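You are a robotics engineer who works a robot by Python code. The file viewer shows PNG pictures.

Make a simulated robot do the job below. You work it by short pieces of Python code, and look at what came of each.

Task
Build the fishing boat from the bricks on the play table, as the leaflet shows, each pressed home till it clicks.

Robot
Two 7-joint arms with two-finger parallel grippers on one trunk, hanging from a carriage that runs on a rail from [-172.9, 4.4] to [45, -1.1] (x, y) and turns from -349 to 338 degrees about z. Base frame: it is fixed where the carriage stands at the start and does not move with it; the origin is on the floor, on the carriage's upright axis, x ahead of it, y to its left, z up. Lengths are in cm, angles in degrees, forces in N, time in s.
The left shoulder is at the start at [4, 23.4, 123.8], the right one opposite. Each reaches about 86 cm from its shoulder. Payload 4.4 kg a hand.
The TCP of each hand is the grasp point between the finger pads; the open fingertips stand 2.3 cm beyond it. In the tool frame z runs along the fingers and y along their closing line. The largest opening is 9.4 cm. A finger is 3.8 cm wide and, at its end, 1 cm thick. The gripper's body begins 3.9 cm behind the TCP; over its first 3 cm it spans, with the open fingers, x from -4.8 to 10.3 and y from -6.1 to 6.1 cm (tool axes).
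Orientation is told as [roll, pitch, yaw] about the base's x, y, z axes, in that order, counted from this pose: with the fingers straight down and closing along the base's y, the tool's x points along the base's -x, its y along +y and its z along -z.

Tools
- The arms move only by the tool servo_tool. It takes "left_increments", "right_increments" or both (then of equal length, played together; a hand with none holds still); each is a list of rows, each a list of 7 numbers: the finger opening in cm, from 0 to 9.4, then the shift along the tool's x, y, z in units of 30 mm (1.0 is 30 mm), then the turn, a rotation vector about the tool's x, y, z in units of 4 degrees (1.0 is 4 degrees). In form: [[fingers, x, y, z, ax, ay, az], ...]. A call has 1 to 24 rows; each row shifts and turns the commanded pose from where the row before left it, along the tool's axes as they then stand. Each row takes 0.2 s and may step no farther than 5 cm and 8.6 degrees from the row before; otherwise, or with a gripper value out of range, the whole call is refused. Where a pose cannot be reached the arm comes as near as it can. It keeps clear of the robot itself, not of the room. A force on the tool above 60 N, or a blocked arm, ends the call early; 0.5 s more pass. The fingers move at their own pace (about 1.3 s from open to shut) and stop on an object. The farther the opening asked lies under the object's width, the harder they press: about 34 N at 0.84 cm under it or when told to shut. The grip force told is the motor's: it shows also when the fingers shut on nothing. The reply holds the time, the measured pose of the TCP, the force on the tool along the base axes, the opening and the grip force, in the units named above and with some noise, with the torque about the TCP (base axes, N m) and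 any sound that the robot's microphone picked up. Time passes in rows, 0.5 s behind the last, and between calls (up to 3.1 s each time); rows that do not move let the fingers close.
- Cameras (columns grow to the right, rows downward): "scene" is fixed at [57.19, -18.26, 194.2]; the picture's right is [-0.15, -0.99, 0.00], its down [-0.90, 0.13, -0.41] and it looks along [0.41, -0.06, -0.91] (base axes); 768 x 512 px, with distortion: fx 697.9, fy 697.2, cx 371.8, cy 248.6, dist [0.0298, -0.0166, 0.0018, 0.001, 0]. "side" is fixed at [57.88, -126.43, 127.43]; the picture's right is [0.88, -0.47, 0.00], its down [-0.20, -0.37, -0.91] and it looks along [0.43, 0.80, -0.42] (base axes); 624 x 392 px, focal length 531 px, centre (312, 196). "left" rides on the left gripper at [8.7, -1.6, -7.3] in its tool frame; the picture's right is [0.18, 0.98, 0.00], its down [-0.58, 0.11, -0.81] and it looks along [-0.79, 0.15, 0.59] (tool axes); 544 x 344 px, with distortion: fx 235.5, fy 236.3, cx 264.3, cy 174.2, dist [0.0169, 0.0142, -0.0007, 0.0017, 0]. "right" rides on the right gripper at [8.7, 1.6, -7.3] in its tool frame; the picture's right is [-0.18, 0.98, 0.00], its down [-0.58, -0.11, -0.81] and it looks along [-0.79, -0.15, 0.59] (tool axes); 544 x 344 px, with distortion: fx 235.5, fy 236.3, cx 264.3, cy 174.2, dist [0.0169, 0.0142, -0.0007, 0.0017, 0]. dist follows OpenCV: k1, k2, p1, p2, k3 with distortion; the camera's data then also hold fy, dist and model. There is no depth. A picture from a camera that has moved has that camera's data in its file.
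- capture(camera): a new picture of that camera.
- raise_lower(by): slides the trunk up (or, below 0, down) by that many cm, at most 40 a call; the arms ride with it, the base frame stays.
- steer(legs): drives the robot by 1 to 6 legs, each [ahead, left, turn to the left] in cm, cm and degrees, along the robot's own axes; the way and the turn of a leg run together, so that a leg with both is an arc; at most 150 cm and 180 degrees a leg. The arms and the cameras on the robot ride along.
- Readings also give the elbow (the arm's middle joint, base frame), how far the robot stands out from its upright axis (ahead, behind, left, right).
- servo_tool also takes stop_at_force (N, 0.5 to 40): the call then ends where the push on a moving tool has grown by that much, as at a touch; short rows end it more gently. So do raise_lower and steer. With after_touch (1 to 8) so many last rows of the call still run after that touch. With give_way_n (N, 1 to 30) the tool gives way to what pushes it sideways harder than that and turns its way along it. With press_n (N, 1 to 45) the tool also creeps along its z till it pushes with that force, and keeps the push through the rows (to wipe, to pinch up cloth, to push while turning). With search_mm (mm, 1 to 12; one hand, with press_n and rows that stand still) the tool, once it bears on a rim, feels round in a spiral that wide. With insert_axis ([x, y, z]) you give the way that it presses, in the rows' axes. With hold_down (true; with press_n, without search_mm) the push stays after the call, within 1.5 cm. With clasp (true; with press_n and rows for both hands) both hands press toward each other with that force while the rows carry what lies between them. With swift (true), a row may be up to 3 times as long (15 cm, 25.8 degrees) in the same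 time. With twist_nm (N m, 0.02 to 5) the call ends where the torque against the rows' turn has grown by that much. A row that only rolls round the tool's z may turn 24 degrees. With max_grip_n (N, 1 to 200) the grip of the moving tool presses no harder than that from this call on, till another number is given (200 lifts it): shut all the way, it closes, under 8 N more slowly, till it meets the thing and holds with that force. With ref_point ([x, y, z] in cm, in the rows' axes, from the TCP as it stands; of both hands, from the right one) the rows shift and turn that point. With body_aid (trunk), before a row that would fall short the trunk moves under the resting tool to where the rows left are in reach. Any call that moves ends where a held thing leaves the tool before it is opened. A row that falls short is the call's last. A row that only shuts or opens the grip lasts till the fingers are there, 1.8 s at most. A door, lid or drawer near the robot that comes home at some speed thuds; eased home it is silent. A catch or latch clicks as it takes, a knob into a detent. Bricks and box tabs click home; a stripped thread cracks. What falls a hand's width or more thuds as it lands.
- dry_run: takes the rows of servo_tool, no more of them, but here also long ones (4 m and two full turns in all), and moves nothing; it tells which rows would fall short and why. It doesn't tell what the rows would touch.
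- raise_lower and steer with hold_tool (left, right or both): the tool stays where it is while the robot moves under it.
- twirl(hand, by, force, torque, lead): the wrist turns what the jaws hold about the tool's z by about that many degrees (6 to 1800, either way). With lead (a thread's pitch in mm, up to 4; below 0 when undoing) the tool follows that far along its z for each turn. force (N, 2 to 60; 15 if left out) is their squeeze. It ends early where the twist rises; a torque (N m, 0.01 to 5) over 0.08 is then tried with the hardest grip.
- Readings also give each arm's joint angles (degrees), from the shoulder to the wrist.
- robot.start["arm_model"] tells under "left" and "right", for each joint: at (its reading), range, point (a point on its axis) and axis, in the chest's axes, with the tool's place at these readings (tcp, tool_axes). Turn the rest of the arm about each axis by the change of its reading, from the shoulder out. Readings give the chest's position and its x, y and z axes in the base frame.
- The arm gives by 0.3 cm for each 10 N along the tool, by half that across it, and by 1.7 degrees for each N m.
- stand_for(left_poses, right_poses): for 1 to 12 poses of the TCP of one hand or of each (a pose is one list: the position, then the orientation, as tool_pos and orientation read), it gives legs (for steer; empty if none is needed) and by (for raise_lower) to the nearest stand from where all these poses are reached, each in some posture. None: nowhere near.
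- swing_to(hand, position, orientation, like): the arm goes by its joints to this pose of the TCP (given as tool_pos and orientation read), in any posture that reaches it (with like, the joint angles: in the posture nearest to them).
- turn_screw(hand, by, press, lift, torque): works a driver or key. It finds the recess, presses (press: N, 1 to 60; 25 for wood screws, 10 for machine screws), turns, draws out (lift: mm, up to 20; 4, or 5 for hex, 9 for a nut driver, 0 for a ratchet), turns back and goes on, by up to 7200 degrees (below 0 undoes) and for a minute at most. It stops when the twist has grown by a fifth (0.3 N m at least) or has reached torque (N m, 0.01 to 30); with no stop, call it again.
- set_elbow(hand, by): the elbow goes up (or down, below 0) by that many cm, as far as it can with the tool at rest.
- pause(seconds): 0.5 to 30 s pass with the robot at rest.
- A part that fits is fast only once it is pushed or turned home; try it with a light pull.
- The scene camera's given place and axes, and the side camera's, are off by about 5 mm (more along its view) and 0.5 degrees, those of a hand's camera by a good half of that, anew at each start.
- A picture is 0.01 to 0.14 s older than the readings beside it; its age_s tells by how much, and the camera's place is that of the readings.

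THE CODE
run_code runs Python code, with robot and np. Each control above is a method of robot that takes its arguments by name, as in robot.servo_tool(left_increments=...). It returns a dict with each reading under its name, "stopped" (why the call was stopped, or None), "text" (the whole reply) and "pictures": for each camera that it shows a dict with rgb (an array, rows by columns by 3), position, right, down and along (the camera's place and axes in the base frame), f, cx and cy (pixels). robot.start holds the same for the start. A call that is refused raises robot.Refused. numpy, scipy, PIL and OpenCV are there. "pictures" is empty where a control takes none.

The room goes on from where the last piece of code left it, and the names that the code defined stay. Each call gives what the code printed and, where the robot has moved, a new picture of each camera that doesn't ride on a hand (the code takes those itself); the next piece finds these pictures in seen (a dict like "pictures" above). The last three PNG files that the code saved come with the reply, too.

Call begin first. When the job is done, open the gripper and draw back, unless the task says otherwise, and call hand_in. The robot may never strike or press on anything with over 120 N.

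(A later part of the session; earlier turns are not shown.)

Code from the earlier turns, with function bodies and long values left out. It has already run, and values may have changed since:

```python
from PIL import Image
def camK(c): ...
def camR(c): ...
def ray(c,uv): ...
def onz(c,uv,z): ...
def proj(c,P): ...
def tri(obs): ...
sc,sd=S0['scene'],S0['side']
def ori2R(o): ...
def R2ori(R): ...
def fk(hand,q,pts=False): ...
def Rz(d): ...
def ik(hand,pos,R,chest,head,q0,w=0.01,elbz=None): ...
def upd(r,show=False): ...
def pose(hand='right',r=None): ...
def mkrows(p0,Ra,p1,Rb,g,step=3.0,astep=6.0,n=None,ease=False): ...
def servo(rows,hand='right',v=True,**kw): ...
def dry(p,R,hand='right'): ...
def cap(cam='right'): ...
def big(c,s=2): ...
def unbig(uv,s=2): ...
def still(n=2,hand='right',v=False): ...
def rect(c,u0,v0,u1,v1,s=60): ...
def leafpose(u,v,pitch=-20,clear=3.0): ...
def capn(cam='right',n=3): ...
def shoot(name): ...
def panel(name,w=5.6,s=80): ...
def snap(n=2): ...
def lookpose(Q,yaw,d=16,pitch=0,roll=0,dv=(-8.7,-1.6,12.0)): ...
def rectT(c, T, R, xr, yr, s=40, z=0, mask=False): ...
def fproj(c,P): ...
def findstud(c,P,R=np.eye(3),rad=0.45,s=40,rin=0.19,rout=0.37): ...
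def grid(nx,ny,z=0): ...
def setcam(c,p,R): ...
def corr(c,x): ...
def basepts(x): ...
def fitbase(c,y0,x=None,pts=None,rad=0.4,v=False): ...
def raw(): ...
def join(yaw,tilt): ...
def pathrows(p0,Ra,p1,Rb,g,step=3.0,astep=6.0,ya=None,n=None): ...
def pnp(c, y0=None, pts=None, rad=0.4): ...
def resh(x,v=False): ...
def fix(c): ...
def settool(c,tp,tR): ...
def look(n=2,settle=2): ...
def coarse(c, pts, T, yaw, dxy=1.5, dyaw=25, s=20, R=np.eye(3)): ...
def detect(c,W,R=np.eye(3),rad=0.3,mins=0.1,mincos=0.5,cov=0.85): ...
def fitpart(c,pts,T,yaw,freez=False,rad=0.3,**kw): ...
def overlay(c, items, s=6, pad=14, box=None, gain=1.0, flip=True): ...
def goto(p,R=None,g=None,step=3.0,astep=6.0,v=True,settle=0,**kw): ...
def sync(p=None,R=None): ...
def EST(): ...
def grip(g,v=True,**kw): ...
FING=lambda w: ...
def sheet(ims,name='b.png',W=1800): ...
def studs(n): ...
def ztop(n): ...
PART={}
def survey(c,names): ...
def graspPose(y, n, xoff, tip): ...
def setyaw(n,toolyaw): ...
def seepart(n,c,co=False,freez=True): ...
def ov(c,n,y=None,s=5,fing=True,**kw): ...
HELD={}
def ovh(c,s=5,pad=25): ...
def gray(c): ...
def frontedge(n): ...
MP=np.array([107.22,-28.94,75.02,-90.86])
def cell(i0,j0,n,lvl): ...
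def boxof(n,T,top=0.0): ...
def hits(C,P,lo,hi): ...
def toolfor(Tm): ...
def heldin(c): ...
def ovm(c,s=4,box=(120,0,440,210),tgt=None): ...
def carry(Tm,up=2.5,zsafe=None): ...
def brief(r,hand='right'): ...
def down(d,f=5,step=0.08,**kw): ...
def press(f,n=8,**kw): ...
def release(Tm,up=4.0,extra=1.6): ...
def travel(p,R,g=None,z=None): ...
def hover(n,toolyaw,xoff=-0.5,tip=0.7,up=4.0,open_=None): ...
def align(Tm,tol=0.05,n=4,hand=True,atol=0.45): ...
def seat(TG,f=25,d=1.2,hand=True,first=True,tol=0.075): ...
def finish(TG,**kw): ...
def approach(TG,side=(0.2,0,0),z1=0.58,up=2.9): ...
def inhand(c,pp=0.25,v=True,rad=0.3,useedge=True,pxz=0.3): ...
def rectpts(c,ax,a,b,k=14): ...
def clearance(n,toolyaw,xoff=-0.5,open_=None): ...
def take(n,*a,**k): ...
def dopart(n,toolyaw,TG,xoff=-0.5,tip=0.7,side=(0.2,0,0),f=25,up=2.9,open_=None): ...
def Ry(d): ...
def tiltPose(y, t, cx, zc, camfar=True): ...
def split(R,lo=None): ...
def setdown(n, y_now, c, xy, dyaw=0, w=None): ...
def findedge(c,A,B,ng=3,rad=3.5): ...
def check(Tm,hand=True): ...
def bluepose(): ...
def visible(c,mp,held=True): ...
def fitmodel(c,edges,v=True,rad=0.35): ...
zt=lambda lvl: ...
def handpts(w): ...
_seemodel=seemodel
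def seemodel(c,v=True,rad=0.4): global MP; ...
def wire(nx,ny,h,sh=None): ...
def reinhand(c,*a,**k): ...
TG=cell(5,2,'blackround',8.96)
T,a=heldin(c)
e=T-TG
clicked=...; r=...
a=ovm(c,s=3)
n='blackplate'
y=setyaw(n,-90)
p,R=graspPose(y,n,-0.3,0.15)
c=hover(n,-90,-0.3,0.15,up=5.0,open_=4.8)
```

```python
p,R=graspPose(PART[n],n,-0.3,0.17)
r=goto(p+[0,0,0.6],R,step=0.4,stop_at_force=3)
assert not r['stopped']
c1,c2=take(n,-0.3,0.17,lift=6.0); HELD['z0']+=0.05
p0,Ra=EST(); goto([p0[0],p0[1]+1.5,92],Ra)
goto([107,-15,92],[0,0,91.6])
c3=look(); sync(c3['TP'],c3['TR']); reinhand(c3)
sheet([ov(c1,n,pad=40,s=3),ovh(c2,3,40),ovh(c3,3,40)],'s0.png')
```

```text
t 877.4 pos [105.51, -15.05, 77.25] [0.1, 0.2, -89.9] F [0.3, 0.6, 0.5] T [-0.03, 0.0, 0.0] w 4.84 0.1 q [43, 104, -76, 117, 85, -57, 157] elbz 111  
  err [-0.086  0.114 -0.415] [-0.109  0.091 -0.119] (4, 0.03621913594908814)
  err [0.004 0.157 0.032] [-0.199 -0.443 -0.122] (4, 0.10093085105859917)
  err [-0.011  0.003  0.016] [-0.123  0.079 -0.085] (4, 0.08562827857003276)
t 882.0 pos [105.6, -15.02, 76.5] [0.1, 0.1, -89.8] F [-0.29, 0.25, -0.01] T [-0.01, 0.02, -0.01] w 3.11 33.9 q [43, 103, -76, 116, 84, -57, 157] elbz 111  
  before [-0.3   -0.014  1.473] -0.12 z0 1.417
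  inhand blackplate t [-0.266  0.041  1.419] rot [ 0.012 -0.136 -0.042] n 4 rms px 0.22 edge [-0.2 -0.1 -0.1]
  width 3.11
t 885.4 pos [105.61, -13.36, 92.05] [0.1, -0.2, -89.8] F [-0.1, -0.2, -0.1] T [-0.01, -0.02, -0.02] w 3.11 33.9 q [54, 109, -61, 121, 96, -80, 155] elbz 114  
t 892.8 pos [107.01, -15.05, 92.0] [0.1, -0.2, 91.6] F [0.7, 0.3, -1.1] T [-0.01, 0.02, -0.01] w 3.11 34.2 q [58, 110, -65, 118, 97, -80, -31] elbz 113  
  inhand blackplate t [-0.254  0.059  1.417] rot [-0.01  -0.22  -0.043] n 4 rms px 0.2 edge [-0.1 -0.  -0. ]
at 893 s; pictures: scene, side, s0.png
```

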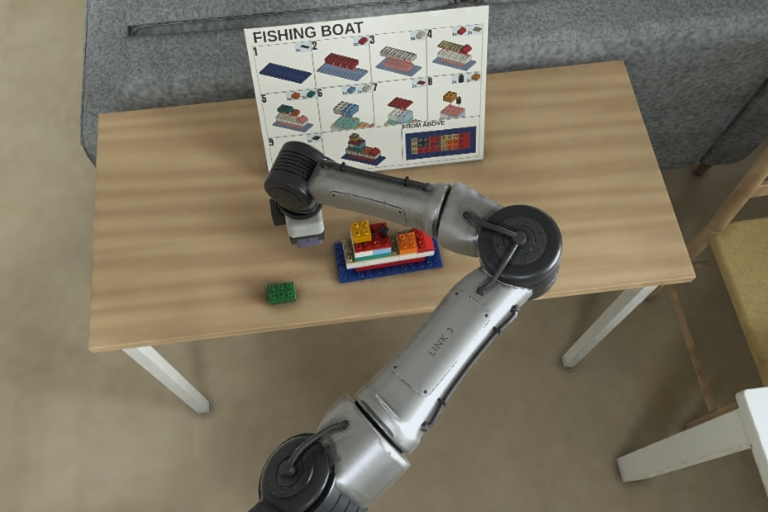

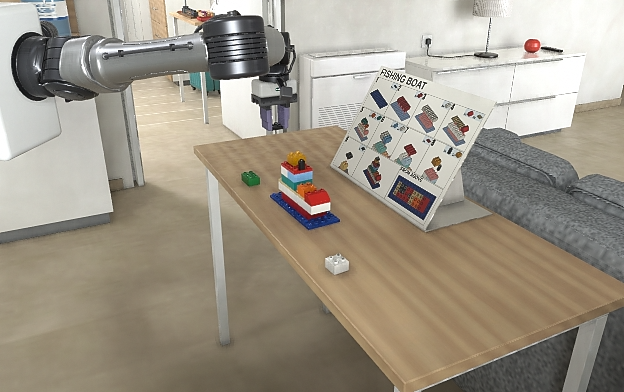

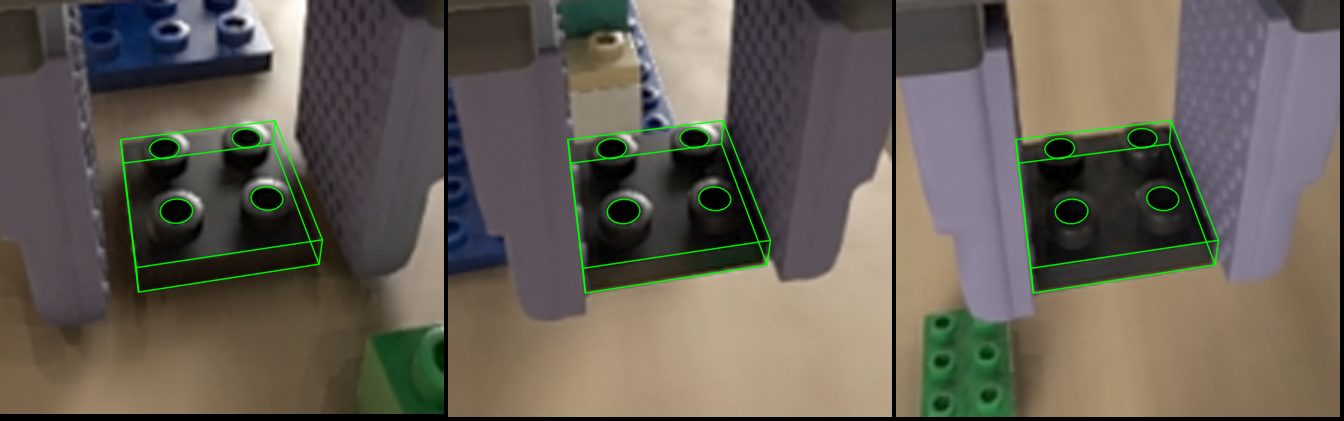

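```python
TG=cell(2,2,'blackplate',10.88); print(TG)
c=approach(TG,side=(0,0,0),up=1.8)
if c is None: c=check(TG); sheet([ovm(c,tgt=(n,TG),s=3)],'s1.png')
else:
    f=seemodel(c); sheet([ovm(c,tgt=(n,TG),s=3)],'s0.png')
    if f is not None: ok=finish(TG,f=20,tol=0.06)
```

```text
[-4.8   0.8  11.52]
t 894.6 pos [108.08, -24.43, 91.5] [-0.3, 0.2, 91.8] F [-0.2, 0.6, -0.1] T [-0.02, 0.01, 0.03] w 3.11 34.5 q [60, 119, -73, 113, 99, -75, -47] elbz 115  
  inhand blackplate t [-0.258  0.06   1.419] rot [ 0.003 -0.213 -0.052] n 4 rms px 0.18 edge [-0.1 -0.1  0.1]
  off [-0.072 -0.025 -0.068] ang [ 0.278 -0.179  0.383]
  off [0.053 0.073 0.032] ang [-0.09   0.297 -0.154]
t 898.0 pos [108.35, -24.32, 88.7] [-0.3, 0.3, 91.4] F [-0.2, 0.1, 0.4] T [0.0, -0.03, -0.04] w 3.11 34.0 q [59, 118, -77, 112, 97, -71, -46] elbz 115  
  off [-0.01   0.053  0.034] ang [ 0.251 -0.236  0.063]
  off [-0.022 -0.052  0.019] ang [ 0.213 -0.258  0.07 ]
  off [-0.029 -0.049  0.021] ang [ 0.213 -0.254  0.075]
  model (array([107.439, -28.854,  75.215, -88.675]), 5, 0.12446383855165778) of 18
t 902.4 pos [108.05, -24.37, 88.31] [-0.3, 0.3, 91.4] F [-0.3, -0.3, 0.3] T [0.0, -0.02, -0.01] w 3.11 34.2 q [58, 118, -77, 112, 97, -70, -46] elbz 115 STOP stopped in row 8 (right hand): the force on the tool changed by as much as was asked; the commanded pose now l 
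  model (array([107.367, -28.994,  75.149, -88.726]), 5, 0.151446590805121) of 18
  inhand blackplate t [-0.257  0.061  1.419] rot [-0.018 -0.213  0.01 ] n 4 rms px 0.18 edge []
  off [-0.058 -0.001  0.252] ang [ 0.246 -0.217  0.149]
t 904.1 pos [108.17, -24.32, 88.02] [-0.1, 0.0, 91.5] F [-3.72, 0.19, 15.64] T [0.03, 0.2, -0.01] w 3.11 33.9 q [58, 118, -78, 112, 97, -70, -46] elbz 115  ['heard: click']
  model (array([107.51 , -28.936,  75.163, -88.652]), 5, 0.11480363353569008) of 18
  inhand blackplate t [-0.257  0.063  1.416] rot [-0.021 -0.216 -0.03 ] n 4 rms px 0.18 edge [-0.1 -0.  -0. ]
  off [-0.053  0.011 -0.068] ang [ 0.137 -0.017  0.157]
OK
  still pushing [-3.85, 0.02, 19.62]
t 908.2 pos [108.21, -24.33, 91.8] [0.3, 0.1, 91.4] F [0.2, -0.6, 0.2] T [0.01, -0.03, -0.03] w 4.8 0.1 q [58, 119, -72, 112, 100, -75, -46] elbz 116  
  model (array([107.435, -28.887,  75.186, -88.401]), 9, 0.13501484235746922) of 27
  placed blackplate error [-0.002  0.008 -0.002] -0.03 (4, 0.0593092810394805)
at 909 s; pictures: scene, side, s0.png, s1.png
```

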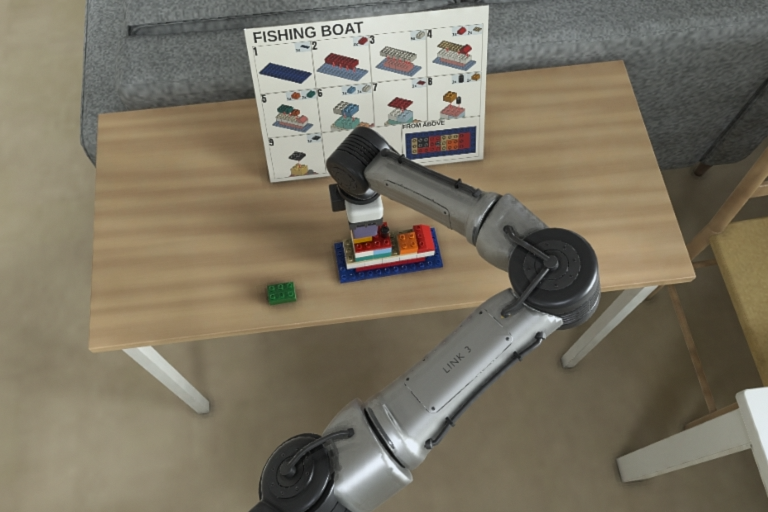

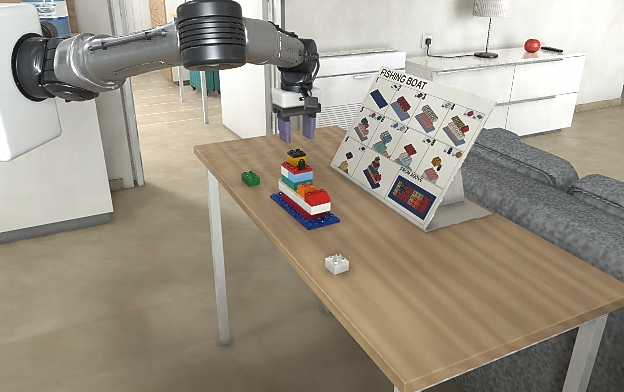

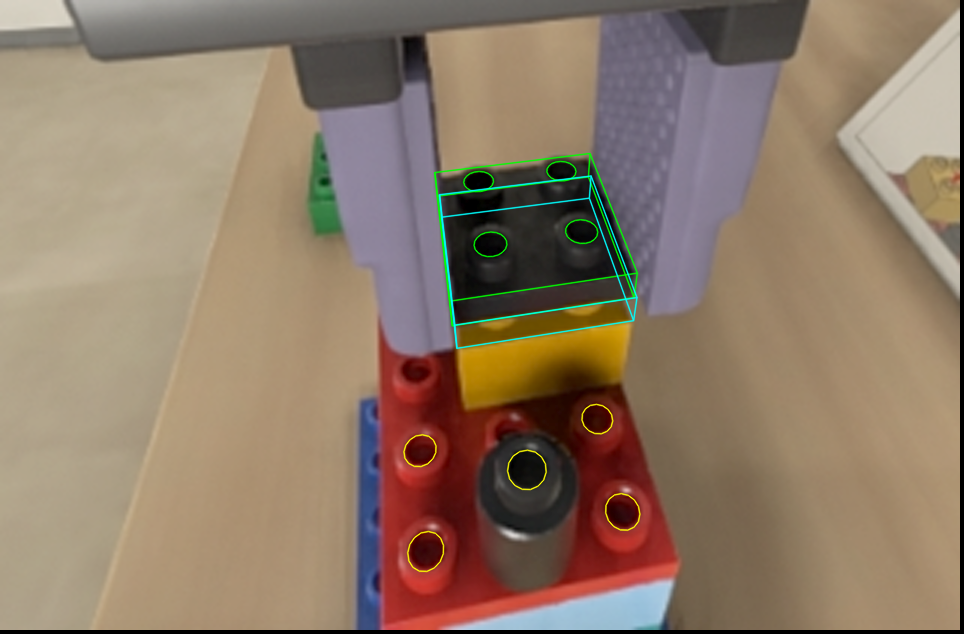

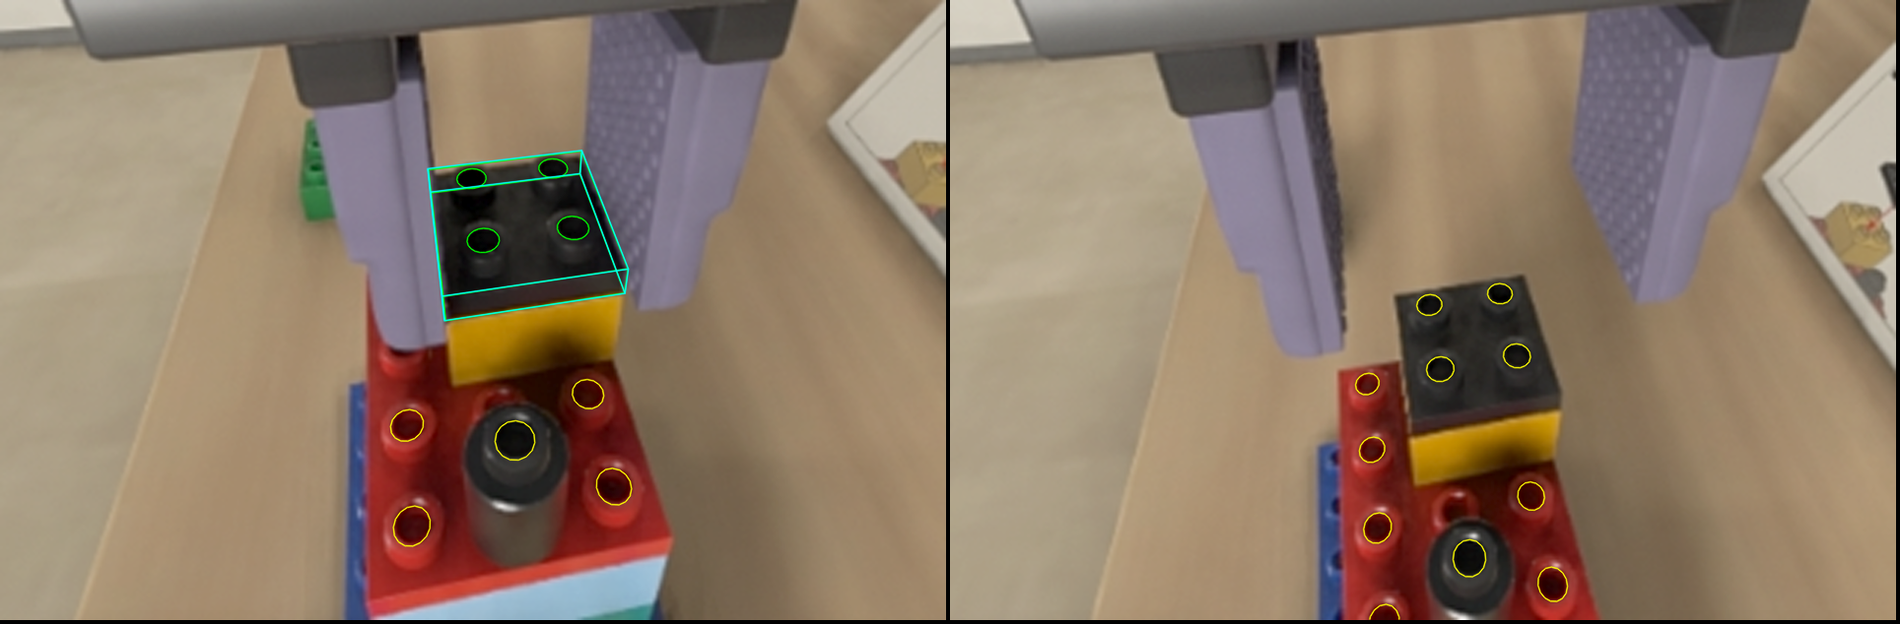

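```python
goto([107,-26,96],[0,0,80],g=9.4)
goto([101,-40,96],[0,0,35])
p,R=lookpose([107.4,-29,79],38,25,-8,dv=(-8.7,-1.6,11)); print(p,dry(p,R))
goto(p,R,step=1.5,settle=1); cF1=look(3)
goto([98,-33,92],[0,-10,0])
p,R=lookpose([107.4,-29,79.5],0,24,-22,dv=(-8.7,-1.6,11.5)); d=dry(p,R); print(p,d)
if 'every row' in d: goto(p,R,step=1.5,settle=1)
cF2=look(3)
def crop(c,s=4,box=(130,0,430,200)): return overlay(c,[],s=s,box=box,gain=1.3)
sheet([crop(cF1,3),panel('F',w=6)[:600,:950]],'s0.png',W=1900); sheet([crop(cF2,5)],'s1.png')
for c in (cF1,cF2):
    f=_seemodel(c); Rm=Rz(MP[3]); pts=visible(c,MP); o=detect(c,pts@Rm.T+MP[:3],rad=0.3,mins=0.12,mincos=0.4)
    print(len(o),'max px',max(np.linalg.norm(fproj(c,Rm@pts[i]+MP[:3])[0]-uv) for i,uv,_ in o))
```

```text
t 909.7 pos [106.92, -26.14, 96.17] [-0.1, 0.3, 80.3] F [-0.8, 0.1, -0.3] T [0.03, 0.03, 0.02] w 9.4 0.1 q [58, 124, -68, 113, 104, -79, -39] elbz 118  
t 911.9 pos [101.13, -40.18, 95.93] [0.0, -0.4, 34.9] F [0.2, 0.4, 0.0] T [0.02, 0.0, -0.01] w 9.4 0.1 q [62, 142, -81, 110, 108, -74, -16] elbz 120  
[100.07  -33.162  90.13 ] every row is in reach
t 913.7 pos [100.17, -33.28, 90.07] [0.0, -8.2, 38.3] F [0.6, -0.7, 0.4] T [0.01, -0.01, 0.04] w 9.4 0.0 q [65, 139, -88, 122, 100, -60, -6] elbz 118  
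t 915.9 pos [98.04, -33.08, 92.02] [-0.3, -10.4, -0.2] F [-0.1, 0.7, 1.3] T [-0.04, -0.03, 0.0] w 9.4 0.1 q [61, 144, -86, 129, 93, -57, 38] elbz 121  
[ 97.731 -27.953  88.237] every row is in reach
t 917.4 pos [97.95, -28.15, 88.15] [0.2, -21.9, 0.0] F [-0.2, 0.7, 0.4] T [-0.01, 0.01, -0.02] w 9.4 0.1 q [65, 140, -93, 139, 67, -51, 62] elbz 118  
  model (array([107.449, -28.838,  75.073, -88.556]), 25, 0.13333443124549127) of 29
29 max px 0.5344495712502989
  model (array([107.436, -28.785,  75.19 , -88.566]), 15, 0.11444449377122781) of 36
25 max px 0.47952821200495754
at 918 s; pictures: scene, side, s0.png, s1.png
```

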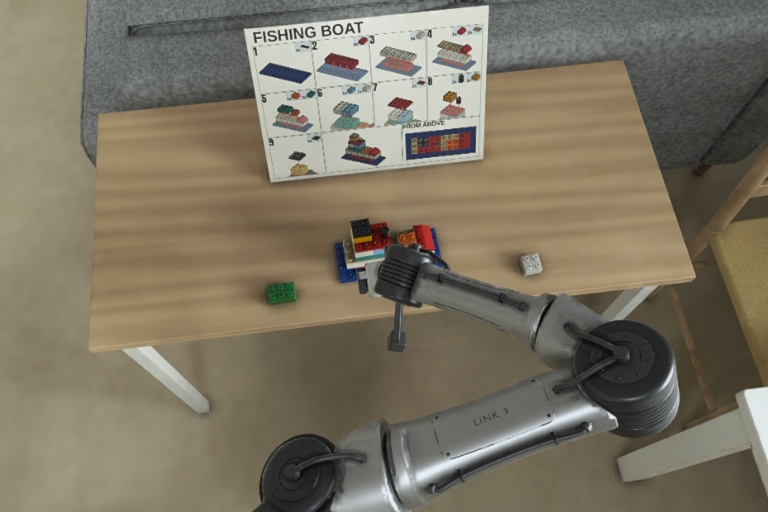

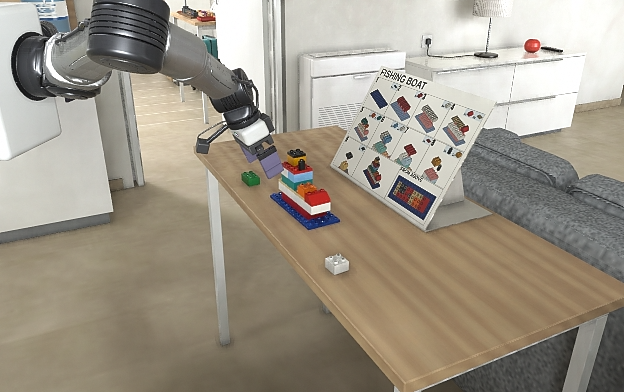

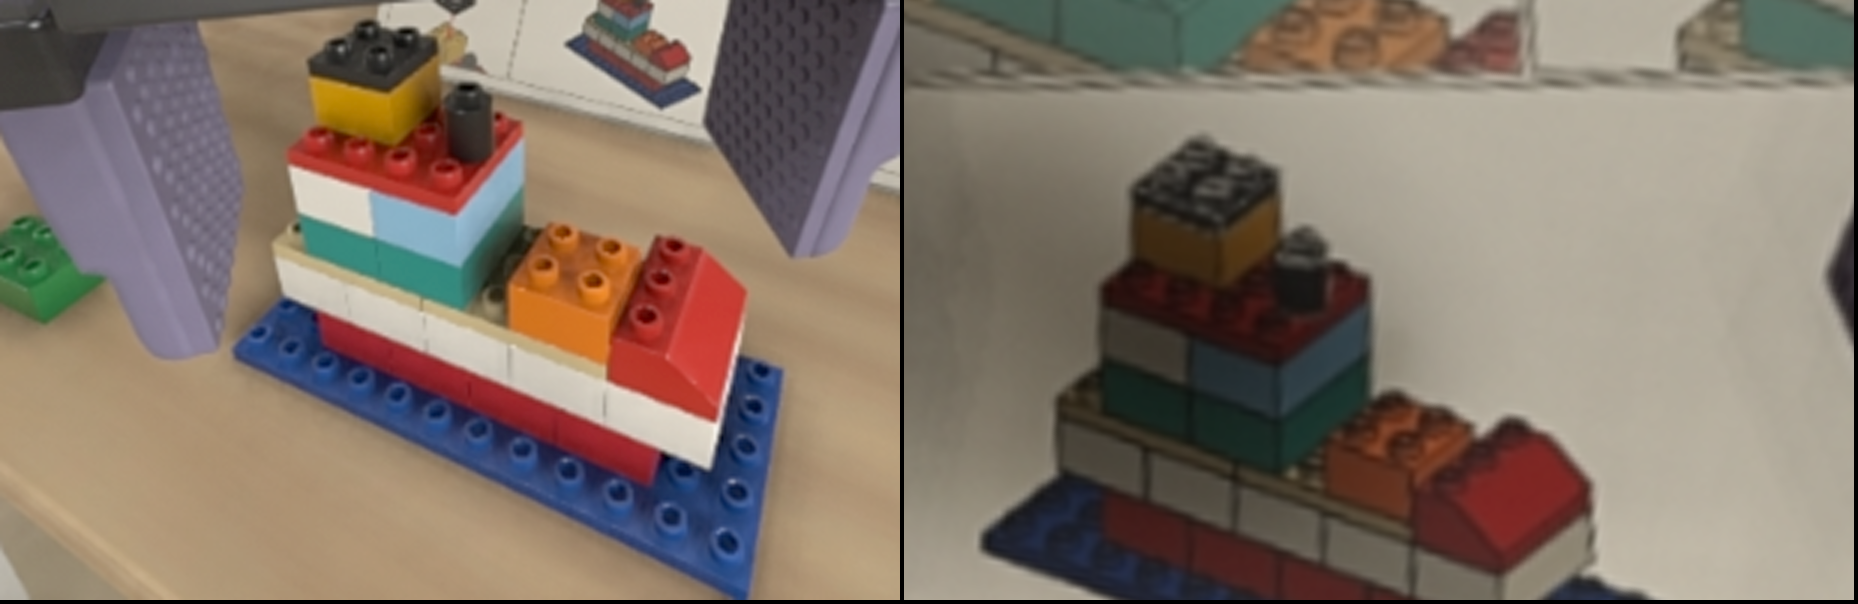

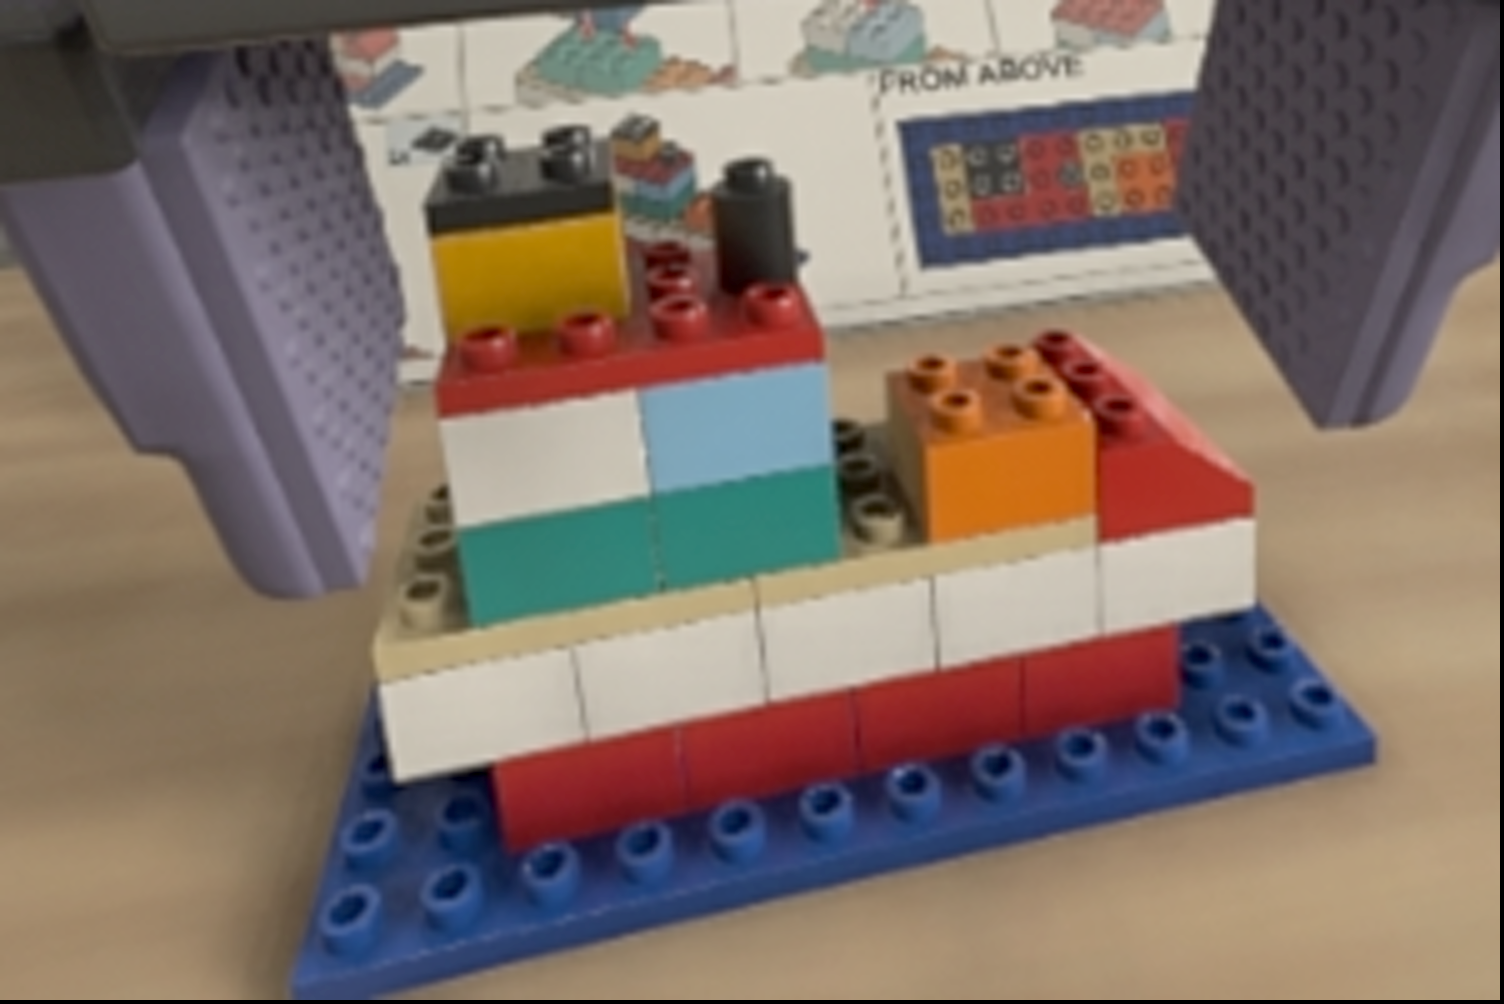

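```python
goto([98,-24,97],[0,0,0],step=2)
r=upd(robot.raise_lower(by=15)); brief(r); sync()
goto([98,5,108],[0,0,30])
r=upd(robot.steer(legs=[[0,0,-25]])); print(r['robot x, y, heading'],r['stopped'])
h=np.radians(r['robot x, y, heading'][2]); d=np.array([-35,0.88])
r=upd(robot.steer(legs=[[float(d@[np.cos(h),np.sin(h)]),float(d@[-np.sin(h),np.cos(h)]),0]])); brief(r); print(r['robot x, y, heading'],r['left_gripper_width'])
s=cap('scene')
sheet([np.array(Image.fromarray(x['rgb']).crop((80,0,700,340)).resize((930,510),Image.LANCZOS)) for x in (sc,s)],'s0.png',W=1900)
```

```text
t 919.7 pos [97.92, -23.99, 97.04] [0.0, -0.4, 0.0] F [0.5, 0.0, -0.9] T [-0.02, 0.02, 0.01] w 9.4 0.2 q [56, 135, -66, 131, 106, -74, 50] elbz 121  
t 922.0 pos [97.94, -24.12, 112.0] [0.1, 0.1, 0.1] F [0.1, -0.2, -0.7] T [0.03, 0.03, 0.0] w 9.4 0.0 q [56, 135, -66, 131, 107, -74, 49] elbz 136  
t 924.5 pos [97.86, 5.27, 108.18] [-0.1, -0.1, 29.9] F [-0.4, -0.2, 0.1] T [0.0, 0.03, -0.04] w 9.4 0.1 q [48, 72, -37, 127, 88, -107, 69] elbz 115  
[44.75, -1.02, 25.9] None
t 929.0 pos [60.41, -16.97, 108.18] [0.0, 0.0, 4.9] F [-0.6, -0.2, 0.8] T [-0.05, 0.03, 0.01] w 9.4 0.0 q [48, 72, -37, 127, 88, -107, 69] elbz 115  
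[9.56, 0.09, 26.0] 9.42
at 929 s; pictures: scene, side, s0.png
```

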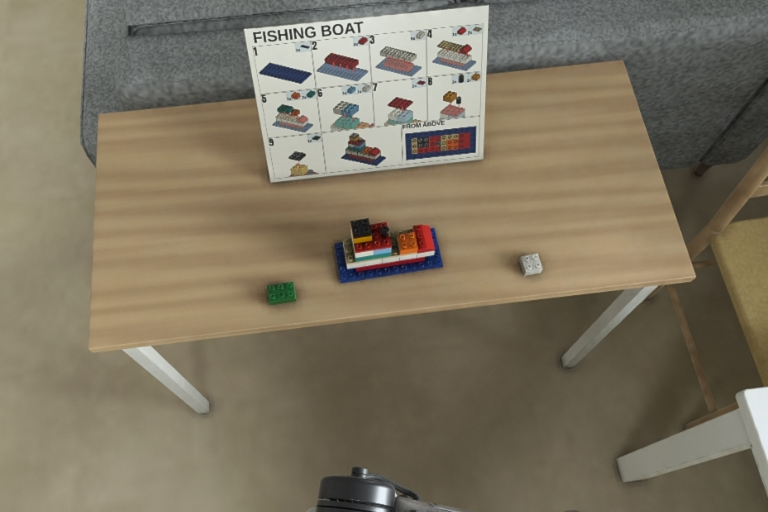

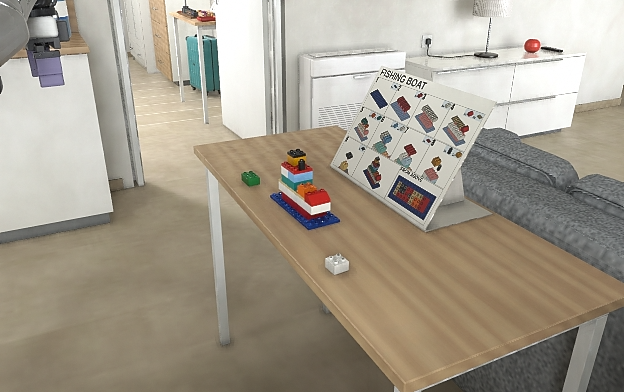

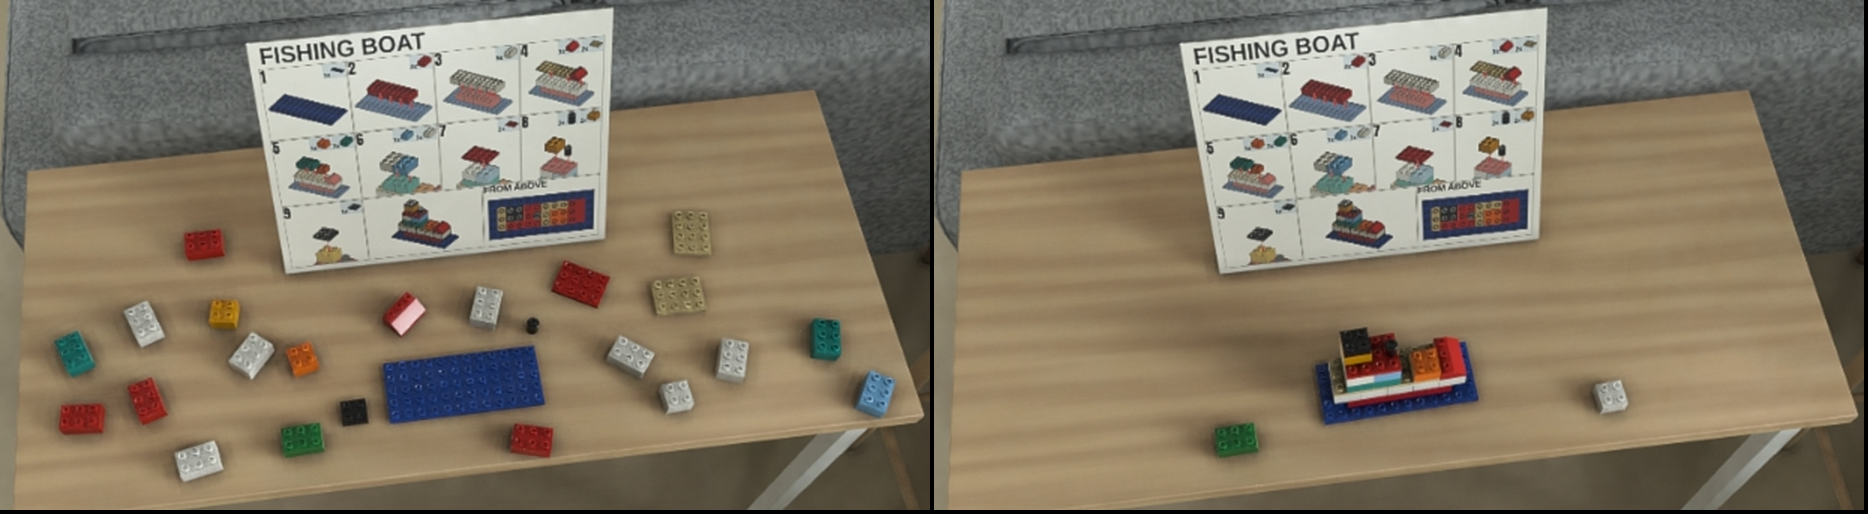

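Request:
hand_in()

```text
Handed in.
```

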